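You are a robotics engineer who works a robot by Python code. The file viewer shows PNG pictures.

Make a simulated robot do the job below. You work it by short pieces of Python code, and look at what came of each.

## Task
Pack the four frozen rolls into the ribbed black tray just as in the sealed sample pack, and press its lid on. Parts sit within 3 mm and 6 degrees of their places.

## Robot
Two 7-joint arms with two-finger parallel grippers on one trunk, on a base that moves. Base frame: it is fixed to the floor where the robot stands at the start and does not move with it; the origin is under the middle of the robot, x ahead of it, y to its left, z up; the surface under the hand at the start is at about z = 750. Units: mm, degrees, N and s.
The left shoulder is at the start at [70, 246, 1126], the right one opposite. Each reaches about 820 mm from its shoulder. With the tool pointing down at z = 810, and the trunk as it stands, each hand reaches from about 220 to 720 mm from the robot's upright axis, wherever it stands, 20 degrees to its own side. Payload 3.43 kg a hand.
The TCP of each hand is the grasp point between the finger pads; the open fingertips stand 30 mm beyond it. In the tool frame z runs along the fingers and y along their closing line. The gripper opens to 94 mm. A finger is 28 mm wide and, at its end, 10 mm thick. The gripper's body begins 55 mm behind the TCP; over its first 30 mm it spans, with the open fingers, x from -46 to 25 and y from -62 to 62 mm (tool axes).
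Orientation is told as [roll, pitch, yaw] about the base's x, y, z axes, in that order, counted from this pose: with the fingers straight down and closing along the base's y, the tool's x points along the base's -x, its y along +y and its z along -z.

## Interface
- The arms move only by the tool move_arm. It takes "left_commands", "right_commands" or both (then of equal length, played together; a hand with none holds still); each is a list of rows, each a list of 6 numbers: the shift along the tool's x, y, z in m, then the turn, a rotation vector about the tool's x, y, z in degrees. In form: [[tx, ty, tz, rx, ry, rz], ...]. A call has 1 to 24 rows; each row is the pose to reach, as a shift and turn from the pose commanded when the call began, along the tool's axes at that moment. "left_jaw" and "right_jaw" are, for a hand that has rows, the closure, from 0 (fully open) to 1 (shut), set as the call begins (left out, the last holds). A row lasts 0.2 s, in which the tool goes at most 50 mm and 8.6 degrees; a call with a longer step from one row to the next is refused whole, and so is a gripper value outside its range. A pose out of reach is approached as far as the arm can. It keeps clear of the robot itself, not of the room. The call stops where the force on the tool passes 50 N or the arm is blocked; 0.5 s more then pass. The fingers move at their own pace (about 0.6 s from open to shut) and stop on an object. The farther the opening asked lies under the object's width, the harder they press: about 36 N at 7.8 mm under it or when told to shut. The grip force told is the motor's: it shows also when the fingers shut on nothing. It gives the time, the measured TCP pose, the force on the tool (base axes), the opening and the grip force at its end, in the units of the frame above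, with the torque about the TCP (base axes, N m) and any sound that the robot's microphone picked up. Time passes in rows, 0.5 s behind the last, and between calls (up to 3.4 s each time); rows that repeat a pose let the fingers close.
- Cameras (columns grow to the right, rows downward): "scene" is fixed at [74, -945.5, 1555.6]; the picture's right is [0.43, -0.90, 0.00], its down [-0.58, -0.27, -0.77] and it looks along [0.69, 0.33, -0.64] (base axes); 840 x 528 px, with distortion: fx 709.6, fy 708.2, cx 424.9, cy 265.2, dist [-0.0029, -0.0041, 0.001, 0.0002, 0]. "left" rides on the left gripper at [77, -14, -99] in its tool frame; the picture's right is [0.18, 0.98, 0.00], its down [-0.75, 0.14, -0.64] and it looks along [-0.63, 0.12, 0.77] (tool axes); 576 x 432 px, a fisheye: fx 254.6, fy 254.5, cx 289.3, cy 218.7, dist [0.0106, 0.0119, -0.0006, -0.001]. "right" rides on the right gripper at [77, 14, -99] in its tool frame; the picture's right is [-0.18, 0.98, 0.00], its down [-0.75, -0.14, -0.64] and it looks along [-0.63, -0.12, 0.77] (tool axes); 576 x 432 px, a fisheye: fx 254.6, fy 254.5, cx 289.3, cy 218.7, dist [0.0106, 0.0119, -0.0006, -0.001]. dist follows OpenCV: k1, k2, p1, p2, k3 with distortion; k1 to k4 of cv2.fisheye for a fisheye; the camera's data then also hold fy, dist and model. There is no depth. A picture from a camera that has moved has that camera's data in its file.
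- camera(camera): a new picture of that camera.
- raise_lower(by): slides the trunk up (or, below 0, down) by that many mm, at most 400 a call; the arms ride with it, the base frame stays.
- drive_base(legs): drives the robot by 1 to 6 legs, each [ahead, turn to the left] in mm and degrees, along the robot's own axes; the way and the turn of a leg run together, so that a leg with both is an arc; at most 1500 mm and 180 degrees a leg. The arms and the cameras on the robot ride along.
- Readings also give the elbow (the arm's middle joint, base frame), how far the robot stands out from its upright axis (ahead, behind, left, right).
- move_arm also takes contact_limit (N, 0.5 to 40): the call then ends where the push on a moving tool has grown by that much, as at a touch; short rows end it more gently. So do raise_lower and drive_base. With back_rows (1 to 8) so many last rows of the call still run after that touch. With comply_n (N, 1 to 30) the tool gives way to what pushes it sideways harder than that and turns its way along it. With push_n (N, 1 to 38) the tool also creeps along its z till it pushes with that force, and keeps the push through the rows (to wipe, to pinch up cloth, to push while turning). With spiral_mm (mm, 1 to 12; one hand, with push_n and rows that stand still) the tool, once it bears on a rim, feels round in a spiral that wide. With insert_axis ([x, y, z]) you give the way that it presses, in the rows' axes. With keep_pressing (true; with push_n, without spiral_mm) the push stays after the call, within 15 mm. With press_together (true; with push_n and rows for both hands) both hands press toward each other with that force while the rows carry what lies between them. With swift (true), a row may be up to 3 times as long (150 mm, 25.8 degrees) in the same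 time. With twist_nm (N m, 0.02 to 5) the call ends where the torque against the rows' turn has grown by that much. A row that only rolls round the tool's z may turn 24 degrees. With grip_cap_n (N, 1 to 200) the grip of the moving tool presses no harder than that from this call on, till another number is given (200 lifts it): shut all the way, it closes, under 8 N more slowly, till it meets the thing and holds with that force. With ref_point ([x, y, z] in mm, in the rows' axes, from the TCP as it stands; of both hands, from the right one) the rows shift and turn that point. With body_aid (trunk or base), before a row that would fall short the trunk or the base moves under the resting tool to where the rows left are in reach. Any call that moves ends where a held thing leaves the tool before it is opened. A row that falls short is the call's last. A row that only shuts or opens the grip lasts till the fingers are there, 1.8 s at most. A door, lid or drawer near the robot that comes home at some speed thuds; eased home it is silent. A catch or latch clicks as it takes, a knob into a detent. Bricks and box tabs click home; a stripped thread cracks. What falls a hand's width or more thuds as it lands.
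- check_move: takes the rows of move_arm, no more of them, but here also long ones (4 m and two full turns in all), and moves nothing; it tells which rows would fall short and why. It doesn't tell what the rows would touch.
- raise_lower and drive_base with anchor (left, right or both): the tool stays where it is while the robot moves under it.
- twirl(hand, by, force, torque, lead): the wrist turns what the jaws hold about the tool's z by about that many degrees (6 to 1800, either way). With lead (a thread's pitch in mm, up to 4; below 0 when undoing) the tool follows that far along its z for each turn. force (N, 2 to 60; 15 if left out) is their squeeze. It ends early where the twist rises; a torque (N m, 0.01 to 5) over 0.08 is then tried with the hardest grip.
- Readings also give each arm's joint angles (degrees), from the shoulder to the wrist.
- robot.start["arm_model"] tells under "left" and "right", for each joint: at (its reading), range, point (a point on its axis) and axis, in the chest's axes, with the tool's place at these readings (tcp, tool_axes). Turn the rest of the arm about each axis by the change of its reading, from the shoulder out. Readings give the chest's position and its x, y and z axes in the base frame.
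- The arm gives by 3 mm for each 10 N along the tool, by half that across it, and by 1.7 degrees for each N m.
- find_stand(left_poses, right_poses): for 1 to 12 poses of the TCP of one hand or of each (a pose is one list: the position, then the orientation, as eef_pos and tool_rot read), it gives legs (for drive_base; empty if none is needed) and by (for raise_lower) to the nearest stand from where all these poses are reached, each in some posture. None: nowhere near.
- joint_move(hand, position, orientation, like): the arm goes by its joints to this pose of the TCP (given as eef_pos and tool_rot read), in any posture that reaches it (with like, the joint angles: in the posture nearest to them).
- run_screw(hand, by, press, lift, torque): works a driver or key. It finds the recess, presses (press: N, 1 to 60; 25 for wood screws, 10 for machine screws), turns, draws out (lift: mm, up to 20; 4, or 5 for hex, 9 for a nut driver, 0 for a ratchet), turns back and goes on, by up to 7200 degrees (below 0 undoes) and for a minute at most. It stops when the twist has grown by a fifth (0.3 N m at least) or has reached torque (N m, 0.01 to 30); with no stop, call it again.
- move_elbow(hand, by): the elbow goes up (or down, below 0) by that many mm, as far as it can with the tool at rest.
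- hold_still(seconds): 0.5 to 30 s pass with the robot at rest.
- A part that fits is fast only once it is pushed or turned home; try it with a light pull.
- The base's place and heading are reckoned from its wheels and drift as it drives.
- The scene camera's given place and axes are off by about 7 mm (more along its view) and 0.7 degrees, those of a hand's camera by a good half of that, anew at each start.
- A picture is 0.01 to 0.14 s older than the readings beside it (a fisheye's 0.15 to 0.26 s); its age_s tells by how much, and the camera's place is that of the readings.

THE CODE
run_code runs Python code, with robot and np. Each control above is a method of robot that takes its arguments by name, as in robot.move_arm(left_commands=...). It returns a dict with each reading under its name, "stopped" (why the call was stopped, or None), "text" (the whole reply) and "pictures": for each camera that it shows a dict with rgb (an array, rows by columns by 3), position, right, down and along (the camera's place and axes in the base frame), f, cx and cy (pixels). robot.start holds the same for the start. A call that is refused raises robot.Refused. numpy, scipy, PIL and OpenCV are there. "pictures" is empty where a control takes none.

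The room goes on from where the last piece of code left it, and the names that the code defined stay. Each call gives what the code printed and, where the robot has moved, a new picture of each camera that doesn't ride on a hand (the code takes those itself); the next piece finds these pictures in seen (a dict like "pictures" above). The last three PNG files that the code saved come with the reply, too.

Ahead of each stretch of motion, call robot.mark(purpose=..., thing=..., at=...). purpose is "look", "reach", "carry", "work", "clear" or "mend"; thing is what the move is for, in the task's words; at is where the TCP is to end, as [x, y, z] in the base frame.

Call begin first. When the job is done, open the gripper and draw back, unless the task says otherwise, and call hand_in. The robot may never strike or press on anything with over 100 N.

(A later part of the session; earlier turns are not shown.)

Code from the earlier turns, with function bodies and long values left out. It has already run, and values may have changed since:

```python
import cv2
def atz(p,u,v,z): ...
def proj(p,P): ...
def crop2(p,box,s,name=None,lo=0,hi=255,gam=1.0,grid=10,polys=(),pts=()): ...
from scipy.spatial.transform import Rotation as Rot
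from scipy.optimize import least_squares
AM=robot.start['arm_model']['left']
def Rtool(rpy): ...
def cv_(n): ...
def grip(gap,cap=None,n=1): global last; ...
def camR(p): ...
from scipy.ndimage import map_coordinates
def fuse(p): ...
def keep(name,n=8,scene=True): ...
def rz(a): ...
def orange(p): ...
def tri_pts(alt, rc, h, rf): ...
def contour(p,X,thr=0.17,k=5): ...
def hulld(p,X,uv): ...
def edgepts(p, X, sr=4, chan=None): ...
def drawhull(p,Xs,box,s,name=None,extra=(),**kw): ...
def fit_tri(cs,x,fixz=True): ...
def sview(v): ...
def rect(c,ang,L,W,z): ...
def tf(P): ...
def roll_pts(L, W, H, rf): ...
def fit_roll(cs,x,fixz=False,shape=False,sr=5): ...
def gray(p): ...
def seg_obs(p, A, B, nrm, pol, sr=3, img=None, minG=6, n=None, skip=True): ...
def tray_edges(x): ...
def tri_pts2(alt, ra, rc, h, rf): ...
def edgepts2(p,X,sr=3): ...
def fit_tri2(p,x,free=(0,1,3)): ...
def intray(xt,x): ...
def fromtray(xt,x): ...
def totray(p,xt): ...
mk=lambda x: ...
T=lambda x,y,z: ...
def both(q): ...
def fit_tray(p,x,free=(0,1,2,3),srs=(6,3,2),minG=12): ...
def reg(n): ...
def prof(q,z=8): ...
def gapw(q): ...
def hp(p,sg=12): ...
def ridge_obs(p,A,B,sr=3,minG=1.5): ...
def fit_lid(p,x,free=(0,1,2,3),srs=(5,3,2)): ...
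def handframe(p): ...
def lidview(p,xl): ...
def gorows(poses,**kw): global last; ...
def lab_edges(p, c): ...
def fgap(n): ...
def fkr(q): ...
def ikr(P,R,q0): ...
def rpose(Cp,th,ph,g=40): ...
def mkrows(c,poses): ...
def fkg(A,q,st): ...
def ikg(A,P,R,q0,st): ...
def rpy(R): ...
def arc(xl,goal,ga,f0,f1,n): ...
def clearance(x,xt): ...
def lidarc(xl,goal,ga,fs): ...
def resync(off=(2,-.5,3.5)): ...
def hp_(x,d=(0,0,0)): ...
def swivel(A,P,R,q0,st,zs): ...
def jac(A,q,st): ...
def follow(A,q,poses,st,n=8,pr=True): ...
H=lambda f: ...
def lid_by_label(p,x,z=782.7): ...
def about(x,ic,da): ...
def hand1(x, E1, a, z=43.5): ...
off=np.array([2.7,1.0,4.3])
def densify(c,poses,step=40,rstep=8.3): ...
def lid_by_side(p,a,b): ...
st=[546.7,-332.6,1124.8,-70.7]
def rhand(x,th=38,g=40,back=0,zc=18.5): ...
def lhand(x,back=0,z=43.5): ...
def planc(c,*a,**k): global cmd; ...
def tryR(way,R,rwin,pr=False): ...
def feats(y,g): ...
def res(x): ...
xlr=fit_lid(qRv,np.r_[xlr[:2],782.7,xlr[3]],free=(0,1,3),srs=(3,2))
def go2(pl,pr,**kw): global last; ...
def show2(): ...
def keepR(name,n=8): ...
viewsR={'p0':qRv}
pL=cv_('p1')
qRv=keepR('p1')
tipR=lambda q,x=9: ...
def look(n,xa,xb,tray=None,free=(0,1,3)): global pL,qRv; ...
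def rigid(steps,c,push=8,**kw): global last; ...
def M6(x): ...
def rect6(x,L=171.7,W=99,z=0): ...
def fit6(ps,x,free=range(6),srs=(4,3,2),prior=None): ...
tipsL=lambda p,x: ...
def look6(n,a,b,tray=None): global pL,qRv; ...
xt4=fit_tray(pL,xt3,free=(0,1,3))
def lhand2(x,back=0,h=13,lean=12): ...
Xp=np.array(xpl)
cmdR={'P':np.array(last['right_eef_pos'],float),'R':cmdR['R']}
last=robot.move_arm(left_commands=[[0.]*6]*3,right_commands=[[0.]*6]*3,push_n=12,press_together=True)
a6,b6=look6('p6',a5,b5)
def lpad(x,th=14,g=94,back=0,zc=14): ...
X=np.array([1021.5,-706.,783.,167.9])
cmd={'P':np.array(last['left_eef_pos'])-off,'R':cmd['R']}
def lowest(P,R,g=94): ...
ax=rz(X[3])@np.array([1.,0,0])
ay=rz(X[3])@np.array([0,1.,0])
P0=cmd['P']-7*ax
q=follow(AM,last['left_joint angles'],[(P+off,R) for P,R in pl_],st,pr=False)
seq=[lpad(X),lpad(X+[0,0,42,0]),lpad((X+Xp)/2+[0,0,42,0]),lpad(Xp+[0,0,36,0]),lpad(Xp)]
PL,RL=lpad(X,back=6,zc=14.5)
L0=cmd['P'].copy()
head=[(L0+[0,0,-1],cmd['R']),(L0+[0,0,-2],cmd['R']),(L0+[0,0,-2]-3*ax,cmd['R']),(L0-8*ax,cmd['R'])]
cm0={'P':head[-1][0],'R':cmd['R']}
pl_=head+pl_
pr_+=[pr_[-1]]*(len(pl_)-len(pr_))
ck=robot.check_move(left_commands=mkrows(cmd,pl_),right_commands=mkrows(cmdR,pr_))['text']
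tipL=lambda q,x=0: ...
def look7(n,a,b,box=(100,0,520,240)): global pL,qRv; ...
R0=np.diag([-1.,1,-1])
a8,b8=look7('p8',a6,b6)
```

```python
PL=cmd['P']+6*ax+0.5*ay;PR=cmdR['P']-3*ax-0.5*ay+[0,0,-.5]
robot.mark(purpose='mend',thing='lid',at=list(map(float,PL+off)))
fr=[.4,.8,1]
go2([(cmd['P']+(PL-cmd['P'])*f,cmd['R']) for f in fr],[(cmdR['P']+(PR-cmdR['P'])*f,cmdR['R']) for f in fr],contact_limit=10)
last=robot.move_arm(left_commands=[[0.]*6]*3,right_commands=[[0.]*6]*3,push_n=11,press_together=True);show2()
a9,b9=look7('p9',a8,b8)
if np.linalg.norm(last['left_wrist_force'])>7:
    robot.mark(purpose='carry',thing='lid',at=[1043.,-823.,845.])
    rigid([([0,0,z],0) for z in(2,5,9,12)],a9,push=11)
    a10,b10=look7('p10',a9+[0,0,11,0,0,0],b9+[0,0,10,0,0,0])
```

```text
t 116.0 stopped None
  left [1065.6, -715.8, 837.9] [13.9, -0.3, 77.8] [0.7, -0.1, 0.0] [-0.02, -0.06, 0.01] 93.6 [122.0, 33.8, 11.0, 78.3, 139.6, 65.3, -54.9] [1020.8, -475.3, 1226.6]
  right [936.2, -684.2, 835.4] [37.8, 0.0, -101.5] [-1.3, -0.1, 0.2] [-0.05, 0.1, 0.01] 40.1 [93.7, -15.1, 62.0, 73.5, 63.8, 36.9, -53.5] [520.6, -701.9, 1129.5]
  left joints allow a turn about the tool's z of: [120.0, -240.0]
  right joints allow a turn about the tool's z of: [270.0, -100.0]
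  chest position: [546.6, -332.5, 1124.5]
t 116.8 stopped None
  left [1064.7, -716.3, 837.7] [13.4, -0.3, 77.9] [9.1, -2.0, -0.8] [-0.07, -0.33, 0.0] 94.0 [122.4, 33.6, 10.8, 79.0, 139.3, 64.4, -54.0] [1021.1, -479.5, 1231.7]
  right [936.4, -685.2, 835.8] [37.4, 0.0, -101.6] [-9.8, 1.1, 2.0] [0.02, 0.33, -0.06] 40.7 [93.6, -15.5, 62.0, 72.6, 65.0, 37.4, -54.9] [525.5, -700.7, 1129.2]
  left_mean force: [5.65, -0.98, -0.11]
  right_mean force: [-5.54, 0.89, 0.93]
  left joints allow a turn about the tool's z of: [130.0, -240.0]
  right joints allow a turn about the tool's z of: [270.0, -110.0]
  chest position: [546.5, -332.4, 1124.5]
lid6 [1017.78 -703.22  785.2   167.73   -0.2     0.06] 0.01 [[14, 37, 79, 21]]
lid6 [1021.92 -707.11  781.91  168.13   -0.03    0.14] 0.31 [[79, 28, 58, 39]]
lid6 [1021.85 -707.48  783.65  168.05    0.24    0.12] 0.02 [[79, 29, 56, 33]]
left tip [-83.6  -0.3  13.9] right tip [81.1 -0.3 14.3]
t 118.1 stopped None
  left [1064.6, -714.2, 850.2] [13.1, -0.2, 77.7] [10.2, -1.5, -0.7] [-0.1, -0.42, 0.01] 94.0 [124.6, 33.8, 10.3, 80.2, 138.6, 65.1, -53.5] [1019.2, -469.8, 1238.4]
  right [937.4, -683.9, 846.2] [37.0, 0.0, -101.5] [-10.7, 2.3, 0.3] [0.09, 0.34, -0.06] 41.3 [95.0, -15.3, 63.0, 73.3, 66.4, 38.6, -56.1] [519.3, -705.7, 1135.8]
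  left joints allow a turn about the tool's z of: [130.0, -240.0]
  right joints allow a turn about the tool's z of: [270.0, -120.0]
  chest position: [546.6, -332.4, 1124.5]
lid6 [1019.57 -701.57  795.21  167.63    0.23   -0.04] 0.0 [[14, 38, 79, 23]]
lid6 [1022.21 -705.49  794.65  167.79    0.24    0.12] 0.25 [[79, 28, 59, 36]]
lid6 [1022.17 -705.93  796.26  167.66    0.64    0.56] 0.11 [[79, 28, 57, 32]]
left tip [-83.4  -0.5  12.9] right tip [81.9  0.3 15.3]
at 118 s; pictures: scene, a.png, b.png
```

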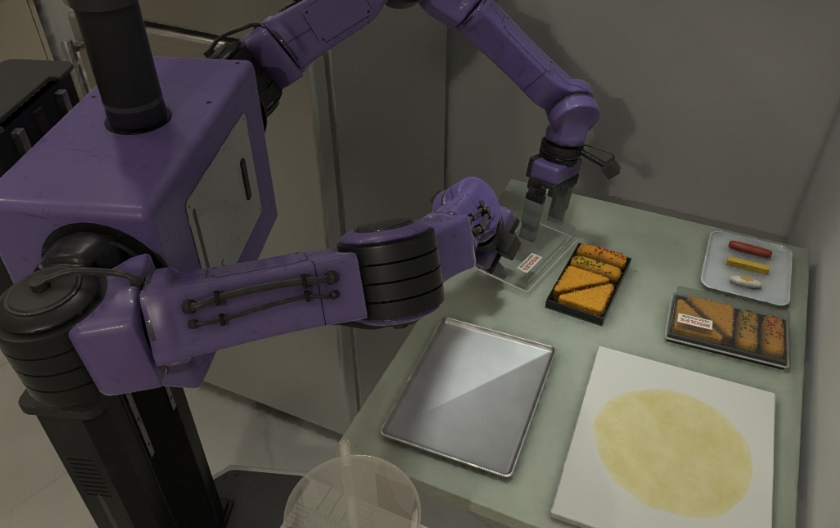

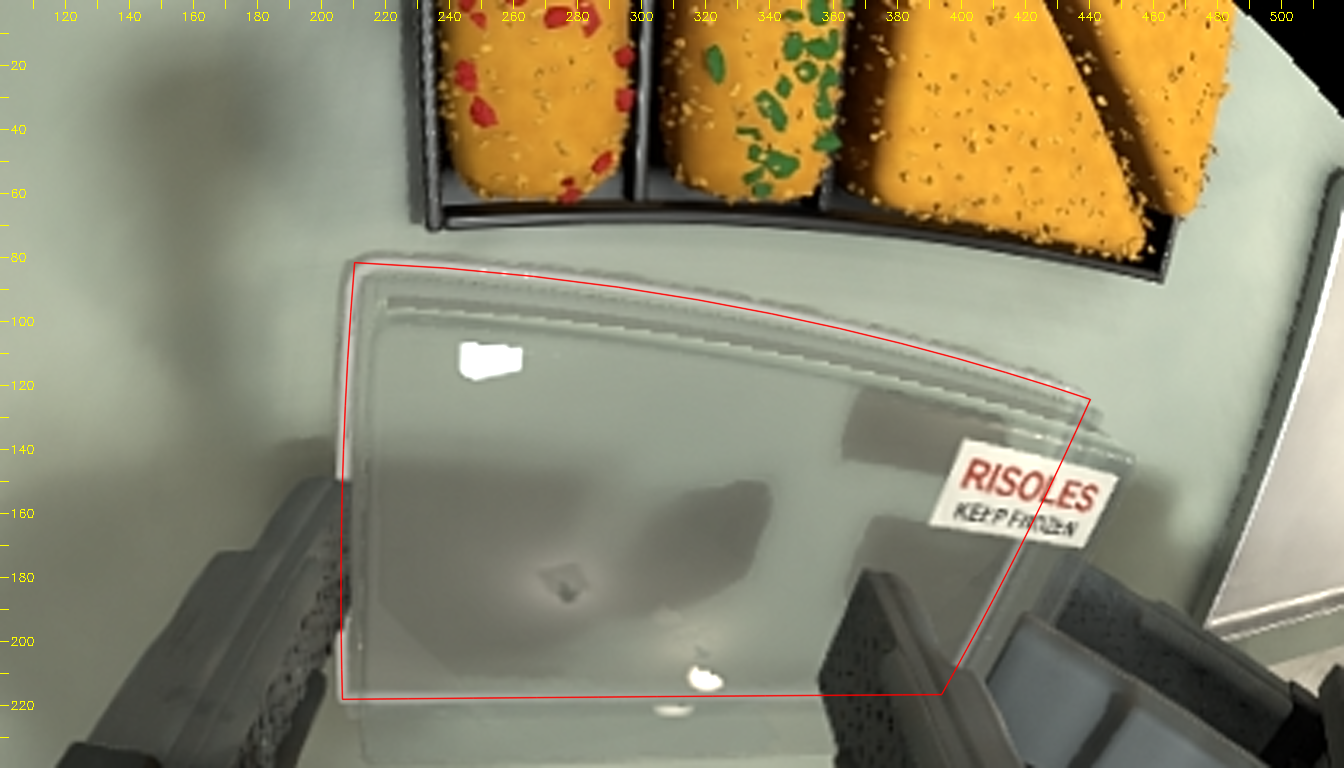

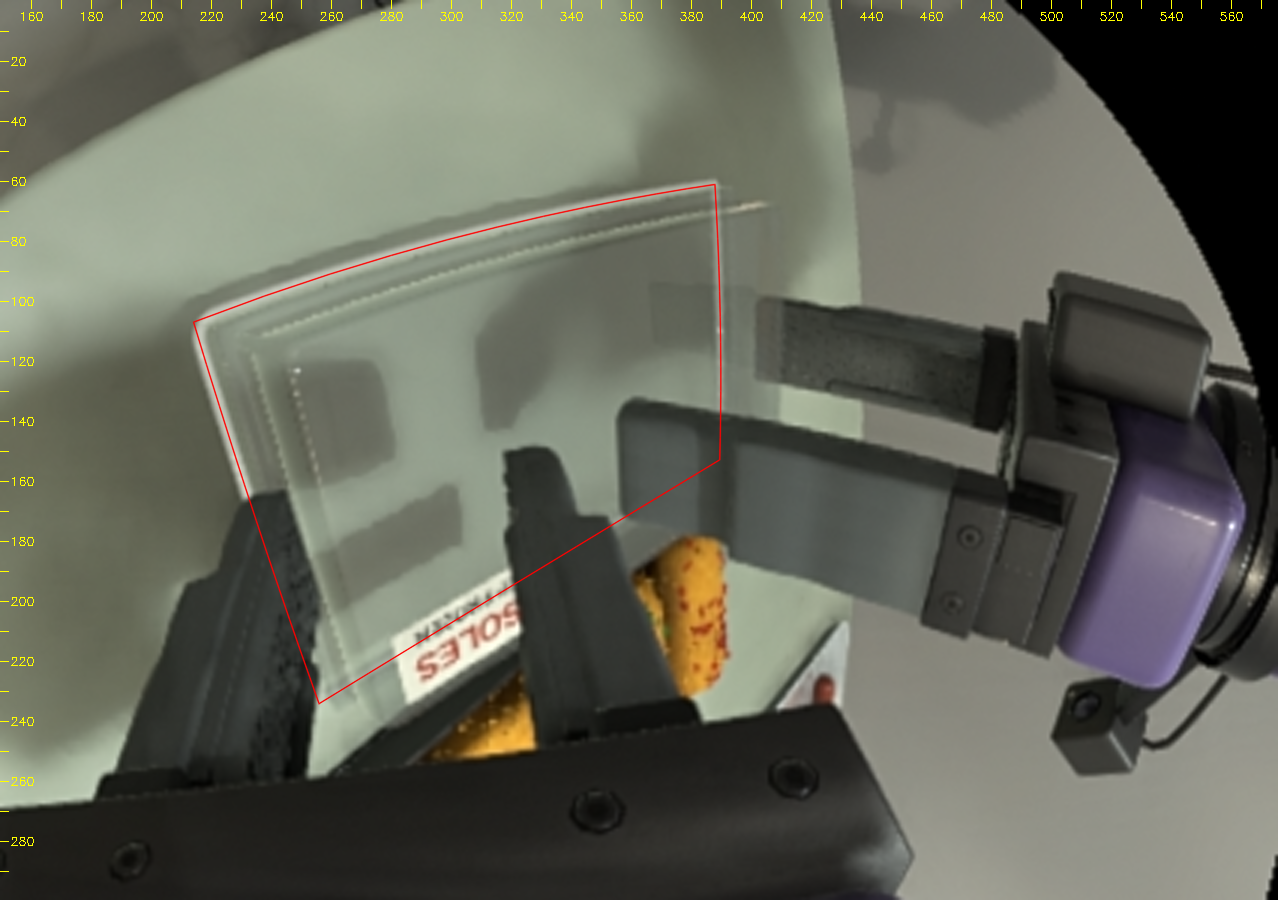

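```python
xt10=fit_tray(pL,xt4,free=(0,1,3),srs=(8,5,3,2))
d=np.r_[xt10[:2]-a10[:2],819-a10[2]];dy=xt10[3]+180-a10[3];print(d,dy)
assert abs(d[0]+23)<5 and abs(d[1]+116)<5 and abs(dy-10)<1.5
N=17;steps=[]
sm=lambda u:(lambda v:v*v*(3-2*v))(np.clip(u,0,1))
for k in range(1,N+1):
    h=sm((k-2.5)/(N-2.5));z=28*sm(k/5)+(d[2]-28)*sm((k-12)/5)
    steps.append(([d[0]*h,d[1]*h,z],dy*h))
robot.mark(purpose='carry',thing='lid',at=[1043.,-823.,845.])
rigid(steps,a10,push=12)
a11,b11=look7('p11',a10+np.r_[d,dy,0,0],b10+np.r_[d,dy,0,0],box=(150,30,500,260))
```

```text
tray [ 995.19 -818.66  797.2    -2.35  165.7    93.     18.  ] 0.13 [82, 8, 0, 11]
[ -27.  -112.7   22.7] 9.987170201406002
t 122.1 stopped None
  left [1039.2, -820.0, 872.6] [12.9, 0.0, 88.0] [12.2, -1.7, -0.1] [-0.02, -0.47, 0.06] 94.0 [111.9, 22.0, 19.1, 55.7, 141.7, 77.1, -46.3] [980.7, -535.1, 1201.1]
  right [907.5, -813.2, 869.2] [37.0, 0.2, -91.7] [-13.3, 2.0, -0.3] [0.04, 0.44, 0.07] 41.3 [87.7, -4.5, 73.5, 58.2, 92.3, 44.5, -112.8] [476.5, -728.7, 1106.2]
  left joints allow a turn about the tool's z of: [130.0, -220.0]
  right joints allow a turn about the tool's z of: [290.0, -60.0]
  chest position: [546.6, -332.5, 1124.5]
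lid6 [ 994.08 -818.28  815.57  178.62    2.42    0.01] 0.0 [[28, 37, 79, 26]]
lid6 [ 996.12 -820.55  819.    178.57    0.64    0.56] 0.25 [[79, 29, 59, 39]]
lid6 [ 996.09 -820.16  817.8   178.7     0.37    0.  ] 0.12 [[79, 28, 60, 35]]
left tip [-83.4  -0.4  14.2] right tip [83.8 -3.1 21.2]
at 122 s; pictures: scene, a.png, b.png
```

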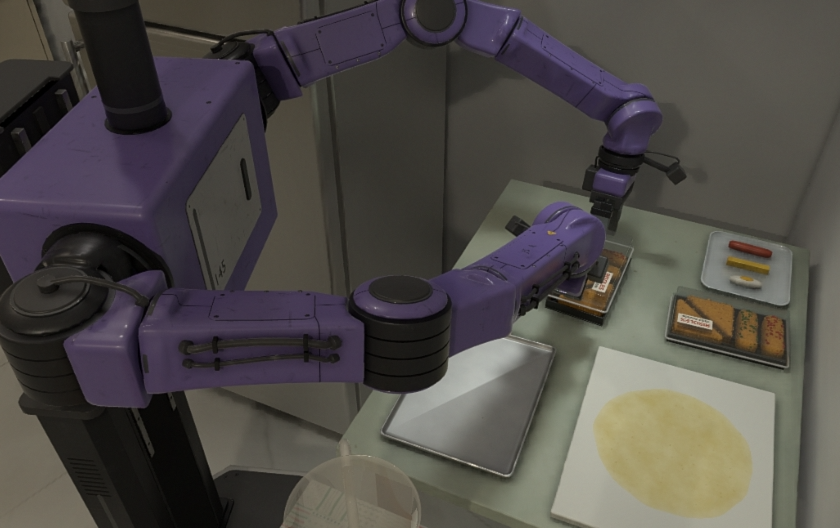

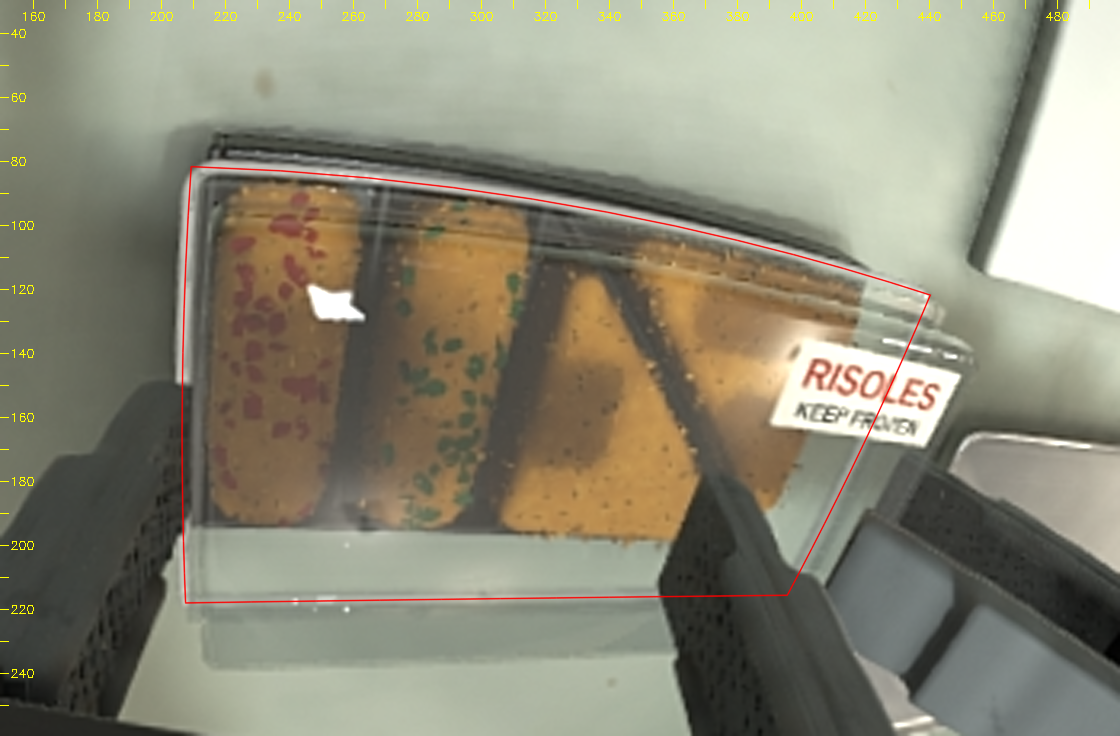

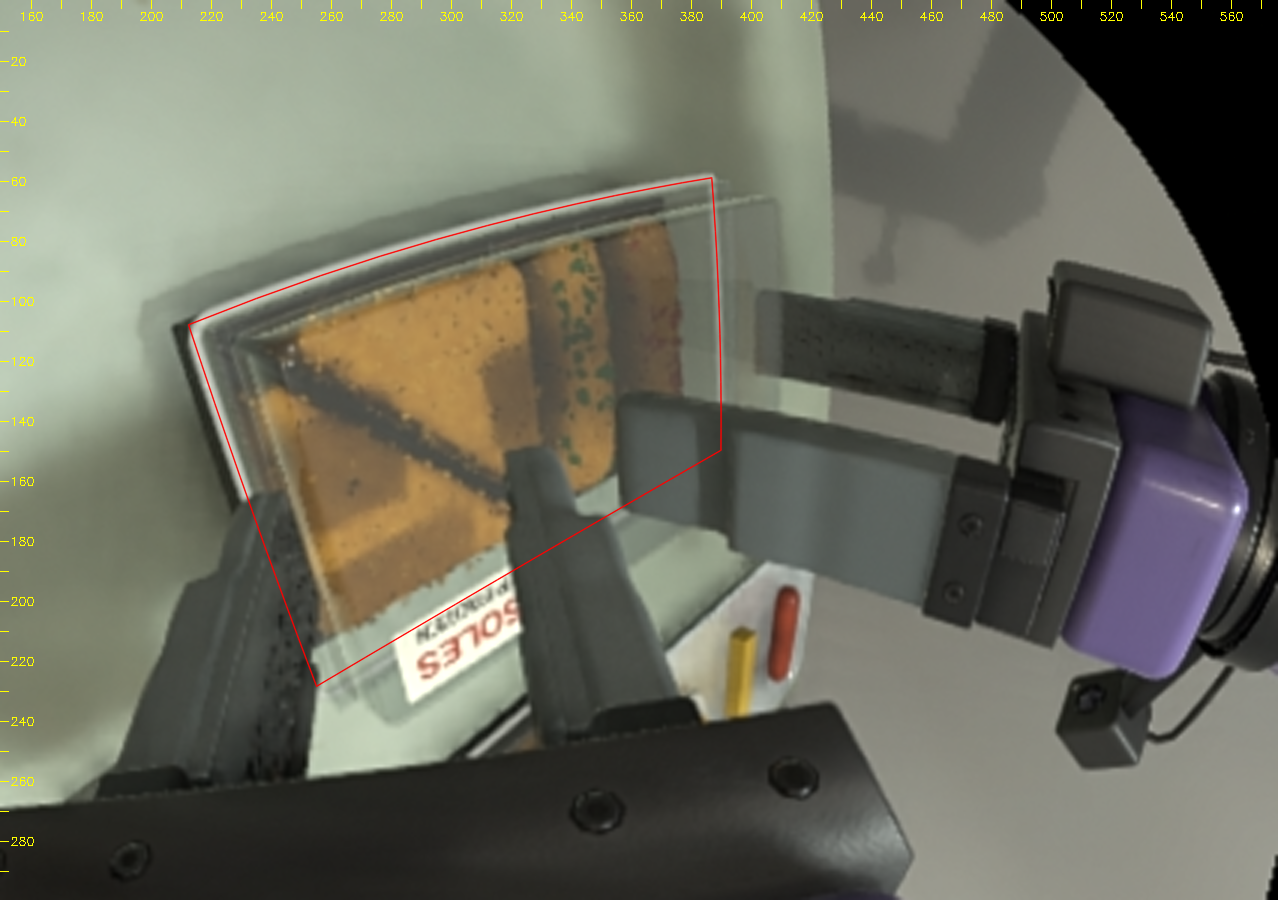

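```python
def masked(p,uv):
    u,v=uv.T
    if p.get('side')=='R': return ((u>200)&(u<262)&(v>158))|((u>312)&(u<368)&(v>144))|((u>351)&(v>125)&(v<200))
    if p.get('side')=='L': return ((u<215)&(v>144)&(v<203))|((u>352)&(u<425)&(v>173))
    return np.zeros(len(u),bool)
def edge_obs(p,A,B,nrm,pol,sr,minG,img=None,skip=True,n=None):
    t,uv,N=seg_obs(p,A,B,nrm,pol,sr,img=img,minG=minG,skip=skip,n=n);k=~masked(p,uv);return t[k],uv[k],N[k]
def bead_obs(p,A,B,sr):
    t,uv,N=ridge_obs(p,A,B,sr);k=~masked(p,uv);return t[k],uv[k],N[k]
def lab6(x,lb): return np.array([[lb[1],lb[3],lb[4]],[lb[0],lb[3],lb[4]],[lb[0],lb[2],lb[4]],[lb[1],lb[2],lb[4]]])@M6(x).T+x[:3]
NR=np.array([(0,1,0),(-1,0,0),(0,-1,0),(1,0,0)],float)
def lab_obs(p,x,lb,sr):
    C=lab6(x,lb);return [edge_obs(p,C[i]*.9+C[(i+1)%4]*.1,C[i]*.1+C[(i+1)%4]*.9,M6(x)@NR[i],-1,sr,10,img=p['f32'][...,2],skip=False,n=20) for i in range(4)]
def resid(p,C,o): return np.concatenate([((proj(p,C[i]+t[:,None]*(C[(i+1)%4]-C[i]))-uv)*N).sum(1) if len(t) else np.zeros(0) for i,(t,uv,N) in enumerate(o)])
p8=dict(cv_('p8'));cs=np.array([[981,436],[1126,472],[1090,541],[947,520]])/3.2+[99.5,-.5]
print((np.array([atz(p8,u,v,a8[2]+25.5) for u,v in cs])-a8[:3])@M6(a8))
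cc=(np.array([atz(p8,u,v,a8[2]+25.5) for u,v in cs])-a8[:3])@M6(a8)
lb=np.array([cc[[0,3],0].mean(),cc[[1,2],0].mean(),cc[2:,1].mean(),cc[:2,1].mean(),25.5])
b0=fit6([viewsR['p0']],np.r_[xlr[:4],0,0])
S=[(p8,a8),(viewsR['p0'],b0)]
for sr in(3,2,1.5):
    ob=[lab_obs(p_,x_,lb,sr) for p_,x_ in S]
    s=least_squares(lambda l:np.concatenate([resid(p_,lab6(x_,l),o) for (p_,x_),o in zip(S,ob)]),lb,loss='cauchy',f_scale=.4);lb=s.x
with np.printoptions(precision=2):print('label',lb,np.median(abs(s.fun)))
def fitL(p,x,srs=(4,2.5,1.5),free=range(6)):
    x=np.array(x,float);free=list(free)
    for sr in srs:
        C=rect6(x);ob=[bead_obs(p,C[i],C[(i+1)%4],sr) for i in range(4)];ol=lab_obs(p,x,lb,sr)
        def f(d):
            z=x.copy();z[free]+=d;return np.r_[resid(p,rect6(z),ob),1.5*resid(p,lab6(z,lb),ol)]
        s=least_squares(f,np.zeros(len(free)),loss='cauchy',f_scale=.5);x[free]+=s.x
    with np.printoptions(precision=2): print('lidL',x,round(np.median(abs(s.fun)),2),[len(a[0]) for a in ob+ol])
    return x
pL['side']='L';qRv['side']='R'
a11=fitL(pL,a11);b11=fitL(qRv,b10+np.r_[d,dy+1,0,0]+[0,-1,0,0,0,0])
print('left tip',(tipL(pL)-a11[:3])@M6(a11),'right tip',(tipR(qRv,0)-b11[:3])@M6(b11))
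xt11=fit_tray(pL,xt10+[1,-2,0,0,0,0,0],free=(0,1,3),srs=(3,2,1.5),minG=10)
xt11r=fit_tray(qRv,xt11+np.r_[b11[:4]-a11[:4],0,0,0],free=(0,1,3),srs=(3,2,1.5),minG=10)
tb=lambda x:[rect(x,x[3],165.7,93,x[2]),rect(x,x[3],165.7,93,x[2]-18)]
crop2(pL,(195,60,460,230),5.5,'/tmp/a.png',hi=200,gam=.8,polys=[rect6(a11),lab6(a11,lb)]+tb(xt11))
crop2(qRv,(195,45,420,245),5.5,'/tmp/b.png',hi=220,gam=.8,polys=[rect6(b11),lab6(b11,lb)]+tb(xt11r))
```

```text
[[28.2 39.2 25.4]
 [77.7 39.2 25.4]
 [77.3 19.5 25.4]
 [28.7 19.3 25.4]]
lid6 [1015.48 -701.04  784.82  168.65    0.36   -0.49] 0.01 [[51, 43, 79, 42]]
label [25.63 74.72 20.84 40.46 28.37] 0.1258988138812333
lidL [ 996.27 -820.07  817.9   178.49    0.62    0.4 ] 0.2 [79, 20, 58, 13, 20, 20, 20, 20]
lidL [ 991.61 -817.5   819.78  178.23    0.69    0.36] 0.04 [9, 31, 79, 14, 9, 0, 11, 20]
left tip [-83.2  -0.5  13.7] right tip [82.  -1.7 14.4]
tray [ 994.94 -822.18  797.2    -2.1   165.7    93.     18.  ] 0.17 [26, 5, 82, 27]
tray [ 989.35 -823.89  799.08   -2.14  165.7    93.     18.  ] 0.22 [75, 2, 3, 0]
at 122 s; pictures: a.png, b.png
```

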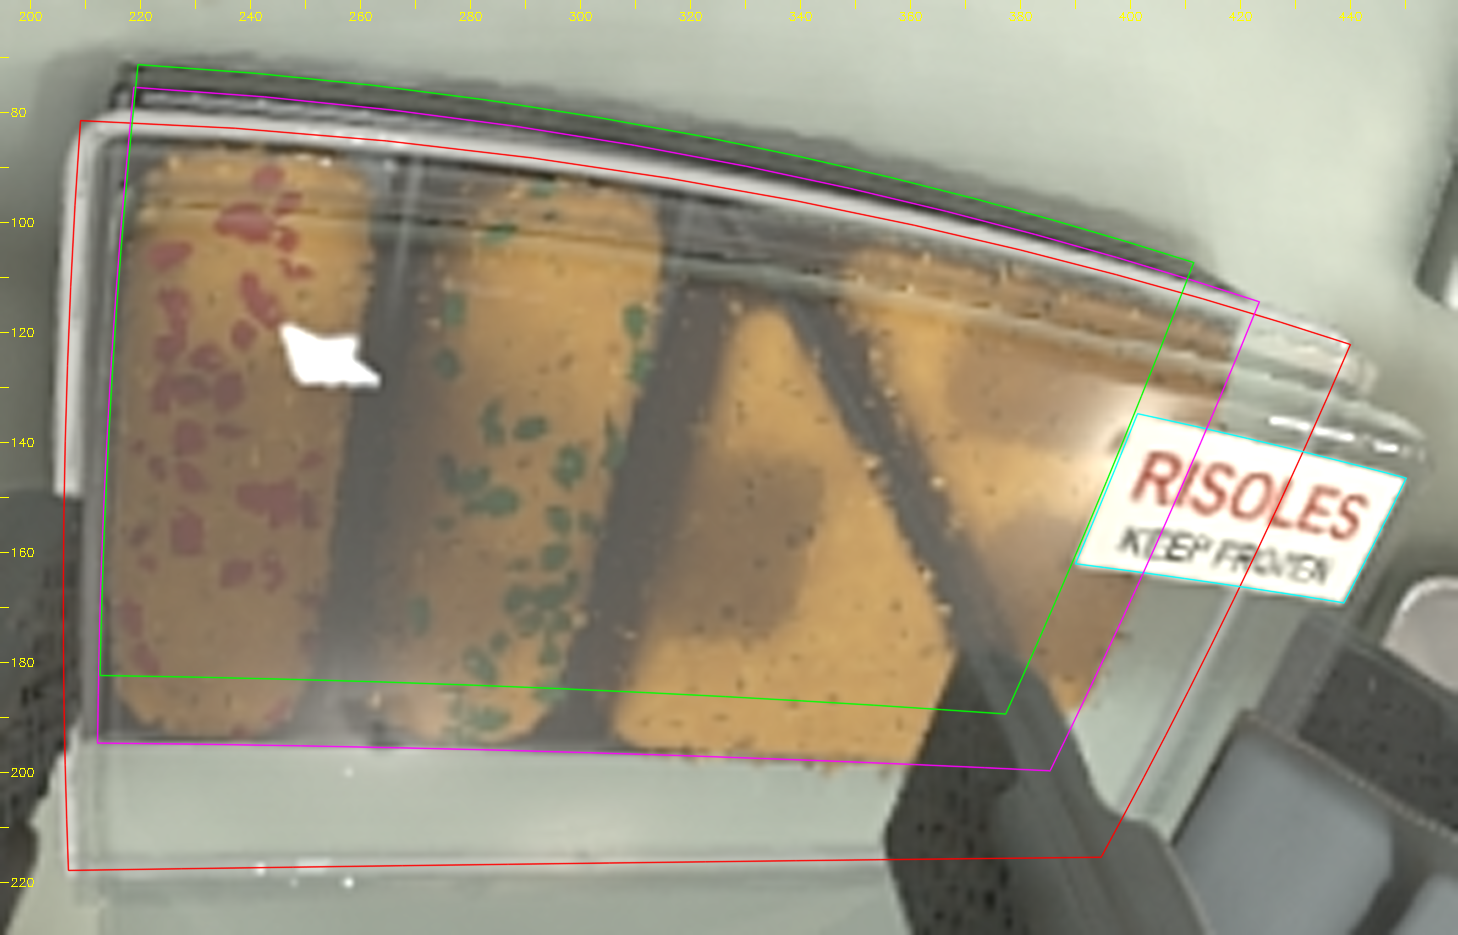

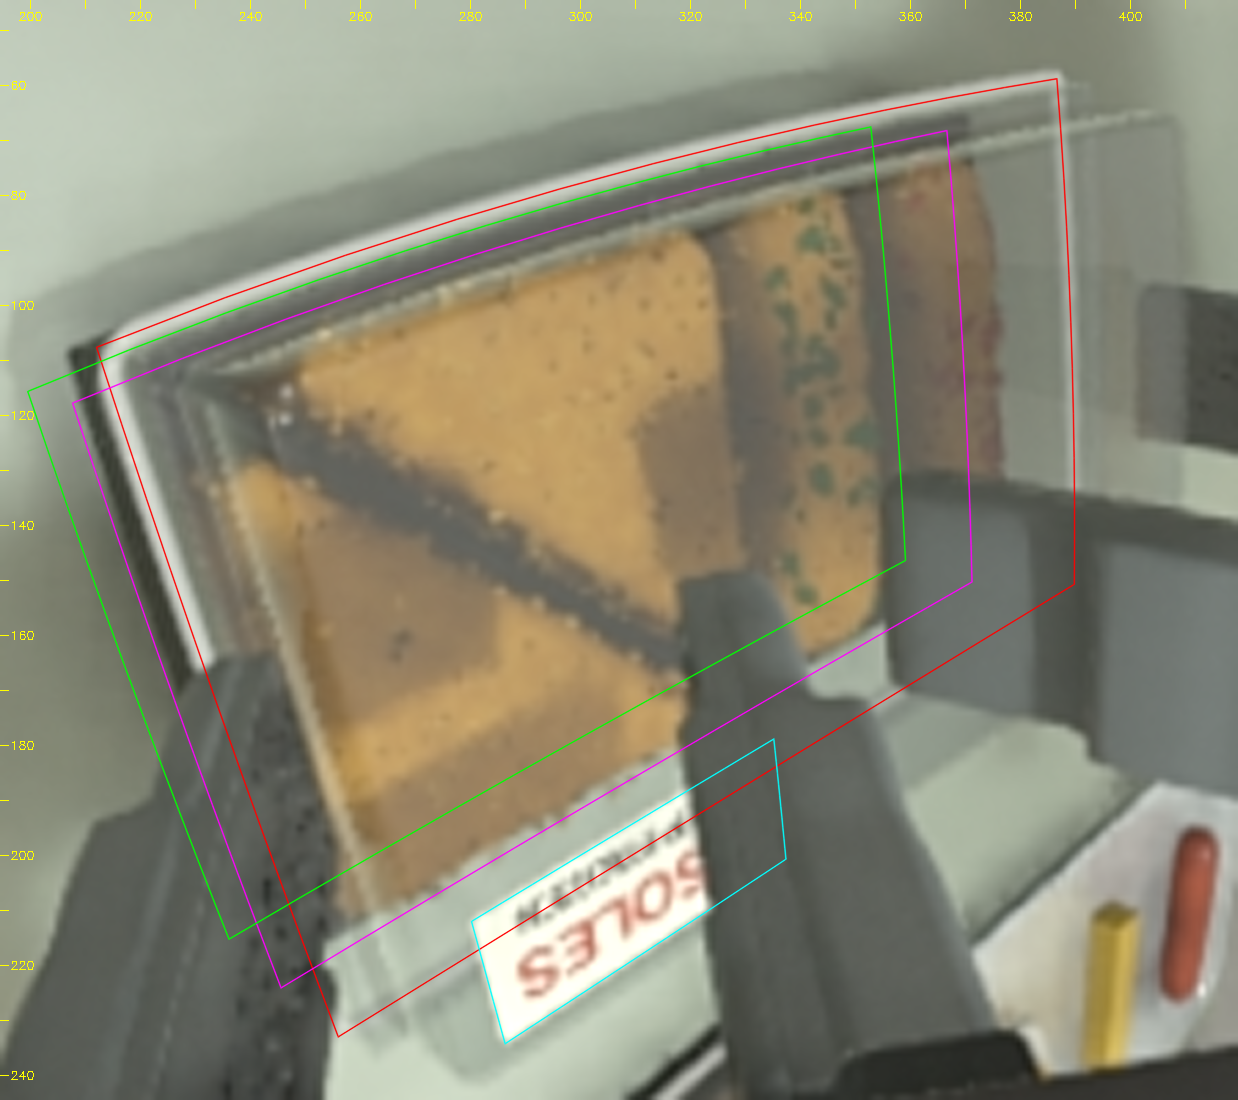

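```python
def bead_obs(p,A,B,sr):
    img=p['f32'][...,2]
    n=int(np.linalg.norm(B-A)/2);t=((np.arange(n)+.5)/n)[3:-3]
    Q=A+t[:,None]*(B-A);c=proj(p,Q);d=proj(p,Q+(B-A)*1e-3)-c;N=np.c_[d[:,1],-d[:,0]];N/=np.linalg.norm(N,axis=1)[:,None]
    o=np.arange(-sr-3,sr+3.01,.125);G=c[:,None]+N[:,None]*o[None,:,None]
    I=map_coordinates(cv2.GaussianBlur(img,(0,0),.9),[G[...,1],G[...,0]],order=3)
    D=I[:,24:-24]-(I[:,:-48]+I[:,48:])/2;j=D.argmax(1);i=np.arange(len(j))
    lo=np.minimum(I[i,j+24]-I[i,j],I[i,j+24]-I[i,j+48])
    uv=c+N*o[j+24][:,None];ok=(lo>5)&(j>0)&(j<D.shape[1]-1)&(c[:,1]>6)&~masked(p,uv)
    return t[ok],uv[ok],N[ok]
def tof(p,xa,xb):  # camera p sees the lid at xa; express it in the frame where the lid is xb
    M=M6(xb)@M6(xa).T;q=dict(p);q['position']=M@(np.array(p['position'])-xa[:3])+xb[:3]
    for k in('right','down','along'):q[k]=M@np.array(p[k])
    return q
def tray2(ps,x,pts=(),srs=(2.5,1.5),free=(0,1,3),x0=None):
    x=np.r_[x[:4],0,0].astype(float) if len(x)!=6 else np.array(x,float);free=list(free)
    def sil(p,x):
        C=rect6(x,165.7,93);Cb=rect6(x,165.7,93,-18);out=[]
        for i in range(4):
            n=M6(x)@NR[i];K=Cb if (p['position']-C[i])@n>0 else C;out.append((K[i],K[(i+1)%4],n))
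        return out
    def fp(z): return np.concatenate([3*(proj(ps[k],rect6(z,165.7,93,h)[i])[0]-uv) for k,i,h,uv in pts]) if pts else np.zeros(0)
    def up(d): z=x.copy();z[free]+=d;return z
    if pts: x=up(least_squares(lambda d:np.r_[fp(up(d)),d*.02],np.zeros(len(free))).x)
    for sr in srs:
        ob=[[edge_obs(p,A,B,n,1,sr,10,n=int(np.linalg.norm(B-A))) for A,B,n in sil(p,x)] for p in ps]
        for p,o in zip(ps,ob):   # drop points on the lid's bead
            L=rect6(p['lid']);Q=proj(p,np.concatenate([np.linspace(L[i],L[(i+1)%4],300) for i in range(4)]))
            for i,(t,uv,N) in enumerate(o):
                k=np.array([np.linalg.norm(Q-w,axis=1).min()>3.6 for w in uv],bool);o[i]=(t[k],uv[k],N[k])
        def parts(z): return [((proj(p,A+t[:,None]*(B-A))-uv)*N).sum(1) if len(t) else np.zeros(0) for p,o in zip(ps,ob) for (A,B,n),(t,uv,N) in zip(sil(p,z),o)]
        x=up(least_squares(lambda d:np.concatenate(parts(up(d))+[fp(up(d)),d*.02]),np.zeros(len(free)),loss='soft_l1',f_scale=.5).x)
    with np.printoptions(precision=2): print('tray',x,[(len(r),float(np.median(r).round(1))) if len(r) else 0 for r in parts(x)],fp(x)/3)
    return x
def rel(a,t): 
    with np.printoptions(precision=2): print('lid - tray: ',(a[:3]-t[:3])@rz(t[3]),'yaw',round(a[3]-180-t[3],2),'corner z',(rect6(a)-t[:3])@M6(t)[:,2])
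a11=fitL(pL,a11,srs=(2.5,1.5));b11=fitL(qRv,b11,srs=(2.5,1.5))
qj=tof(qRv,b11,a11);pL['lid']=a11;qj['lid']=a11;qRv['lid']=b11
pts=[(0,3,-18,(216.1,70.8)),(0,3,0,(214.7,75.5)),(1,1,-18,(206.9,108.5)),(1,0,0,(370.7,65.8))]
t11=tray2([pL,qj],xt11,pts);rel(a11,t11)
t11z=tray2([pL,qj],t11,pts,free=(0,1,2,3));rel(a11,t11z)
t11f=tray2([pL,qj],t11z,pts,free=range(6));rel(a11,t11f)
tb=lambda x:[rect6(x,165.7,93),rect6(x,165.7,93,-18)]
crop2(pL,(195,60,460,230),5.5,'/tmp/a.png',hi=200,gam=.8,polys=[rect6(a11),lab6(a11,lb)]+tb(t11z))
crop2(qj,(195,45,420,245),5.5,'/tmp/b.png',hi=220,gam=.8,polys=[rect6(a11),lab6(a11,lb)]+tb(t11z))
```

```text
lidL [ 996.19 -820.07  817.74  178.46    0.63    0.5 ] 0.23 [79, 20, 18, 7, 20, 20, 20, 20]
lidL [ 991.75 -817.62  819.58  178.24    0.7     0.06] 0.03 [0, 31, 79, 14, 9, 0, 11, 20]
tray [1000.15 -822.37  797.2    -2.13    0.      0.  ] [(52, -0.3), (6, -0.6), (163, -0.0), 0, 0, (42, 0.1), 0, (3, -0.2)] [-4.05 -0.14 -4.14 -0.73 -1.38 -2.21 -0.37 -2.23]
lid - tray:  [-4.05  2.16 20.54] yaw 0.59 corner z [20.02 21.92 21.06 19.17]
tray [ 999.91 -822.51  797.84   -2.17    0.      0.  ] [(58, 0.1), (7, -0.3), (163, 0.0), 0, 0, (42, 0.1), 0, (5, 0.3)] [-3.67 -0.27 -3.74 -0.86 -1.32 -1.95  0.03 -1.98]
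lid - tray:  [-3.81  2.3  19.91] yaw 0.63 corner z [19.39 21.28 20.43 18.53]
tray [ 998.39 -822.53  802.55   -2.23    2.46   -2.04] [(32, 0.6), (6, -0.9), (127, -0.0), (2, 1.1), (2, -0.4), (39, 0.1), (2, 0.4), (4, -0.9)] [-0.24 -0.74 -1.32 -0.4  -0.82  0.39 -1.24 -1.54]
lid - tray:  [-2.3   2.37 15.2 ] yaw 0.69 corner z [ 9.19 18.51 21.13 11.81]
at 122 s; pictures: a.png, b.png
```

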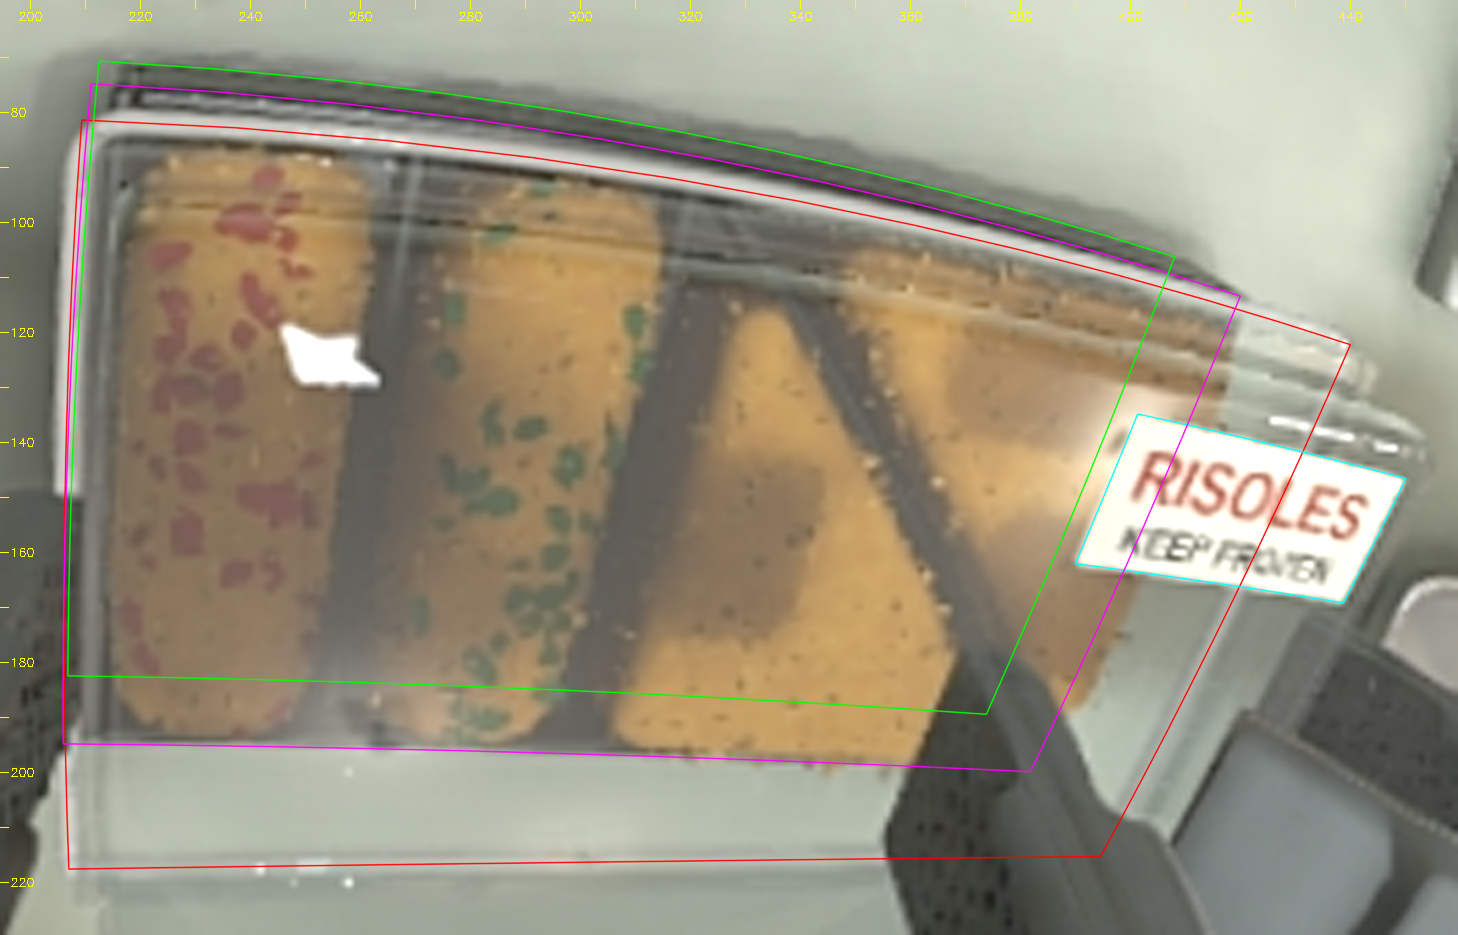

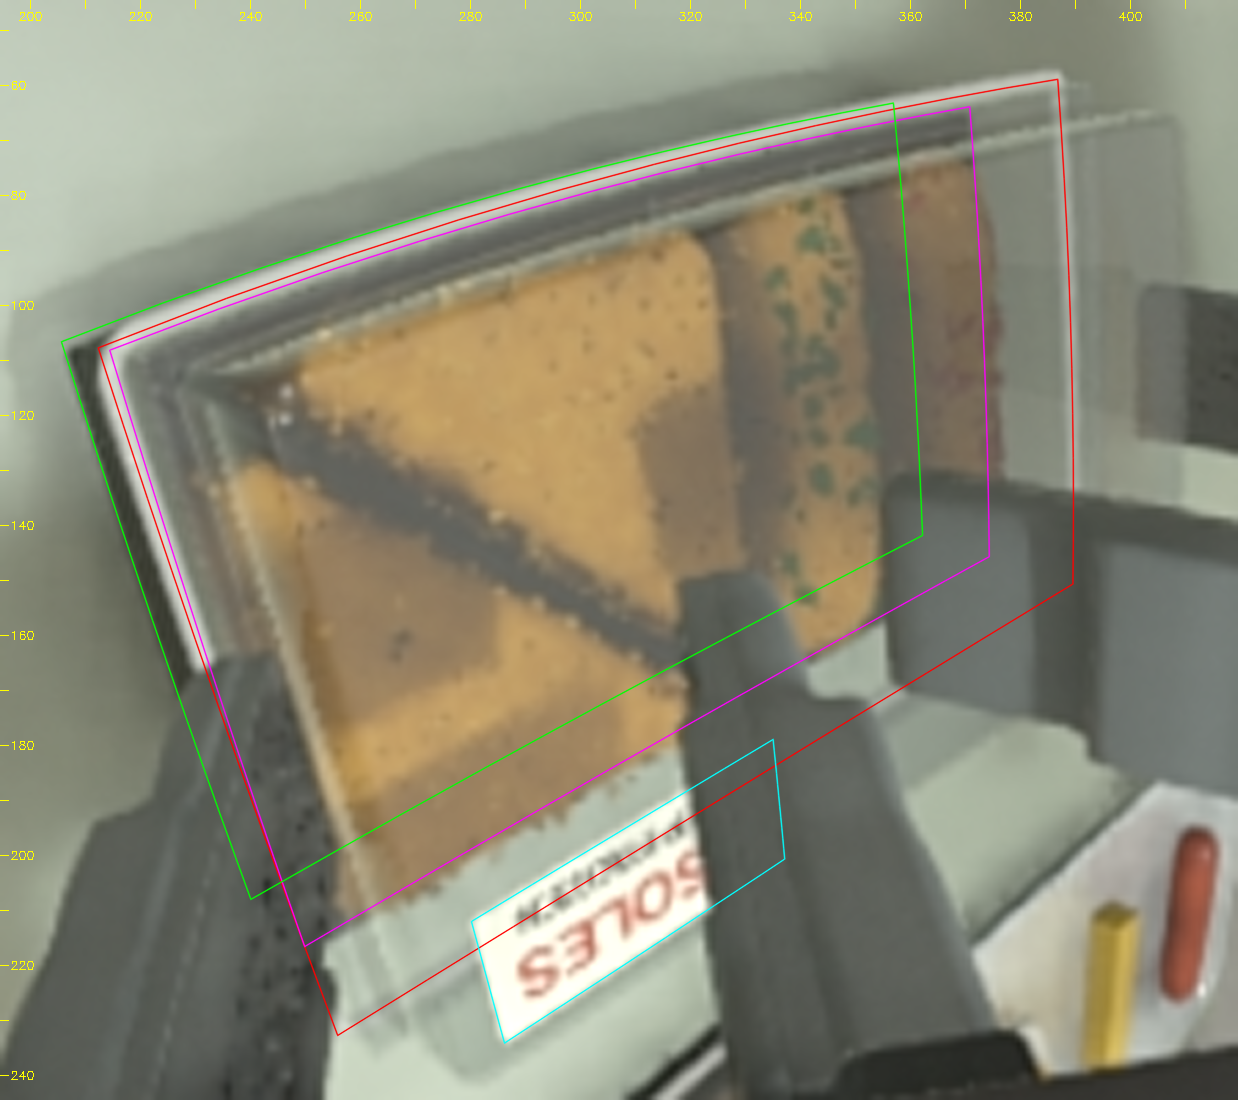

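```python
ty=rz(t11[3])@np.array([0,1.,0]);tx=rz(t11[3])@np.array([1.,0,0])
dxy=2.5*tx-2.4*ty;rv=np.array([0,0,-.6])+0.6*ty
robot.mark(purpose='carry',thing='lid',at=[1042.,-823.,845.])
rigid([(dxy*f+[0,0,z],rv*f) for f,z in((.5,-1),(.9,-3),(1,-7),(1,-11),(1,-14),(1,-15))],a11,push=11)
def look8(n,a,b):
    global pL,qRv,qj
    keep(n);pL=cv_(n);qRv=keepR(n);pL['side']='L';qRv['side']='R'
    a=fitL(pL,a,srs=(3,2,1.5));b=fitL(qRv,b,srs=(3,2,1.5));qj=tof(qRv,b,a);pL['lid']=a;qj['lid']=a;qRv['lid']=b
    print('left tip',(tipL(pL)-a[:3])@M6(a),'right tip',(tipR(qRv,0)-b[:3])@M6(b))
    return a,b
def carried(x,p,h):
    P=np.array(last[h+'_eef_pos']);return x+np.r_[P-p['P'],0,0,0]
a12,b12=look8('p12',carried(a11,pL,'left')+[0,0,0,-.5,-.4,0],carried(b11,qRv,'right')+[0,-.7,-.7,-.5,-.4,0])
t12=t11+[-1.5,-.4,0,0,0,0];rel(a12,t12)
crop2(pL,(195,60,460,230),5.5,'/tmp/a.png',hi=200,gam=.7)
crop2(qj,(195,45,420,245),5.5,'/tmp/b.png',hi=220,gam=.7)
```

```text
t 123.7 stopped None
  left [1042.3, -822.5, 858.4] [13.6, -0.2, 87.7] [11.4, -1.4, 0.0] [-0.07, -0.46, 0.02] 94.0 [108.3, 21.7, 20.2, 52.0, 141.9, 77.9, -48.1] [980.2, -537.9, 1185.9]
  right [910.8, -815.7, 856.2] [36.5, 0.1, -92.2] [-12.1, 1.1, -0.1] [0.03, 0.41, 0.06] 41.2 [86.0, -6.1, 73.0, 55.4, 92.2, 44.3, -113.5] [484.3, -726.6, 1098.6]
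  left joints allow a turn about the tool's z of: [130.0, -230.0]
  right joints allow a turn about the tool's z of: [290.0, -50.0]
  chest position: [546.6, -332.6, 1124.5]
lidL [ 997.64 -822.21  804.57  177.84    0.06    0.47] 0.18 [78, 20, 31, 4, 20, 20, 20, 20]
lidL [ 994.29 -820.21  803.67  177.88    0.09    0.12] 0.02 [1, 31, 79, 14, 9, 0, 11, 20]
left tip [-83.3  -0.6  13.3] right tip [81.8 -1.5 16.6]
lid - tray:  [-1.03  0.52  7.37] yaw -0.03 corner z [7.68 7.86 7.05 6.88]
at 124 s; pictures: scene, a.png, b.png
```

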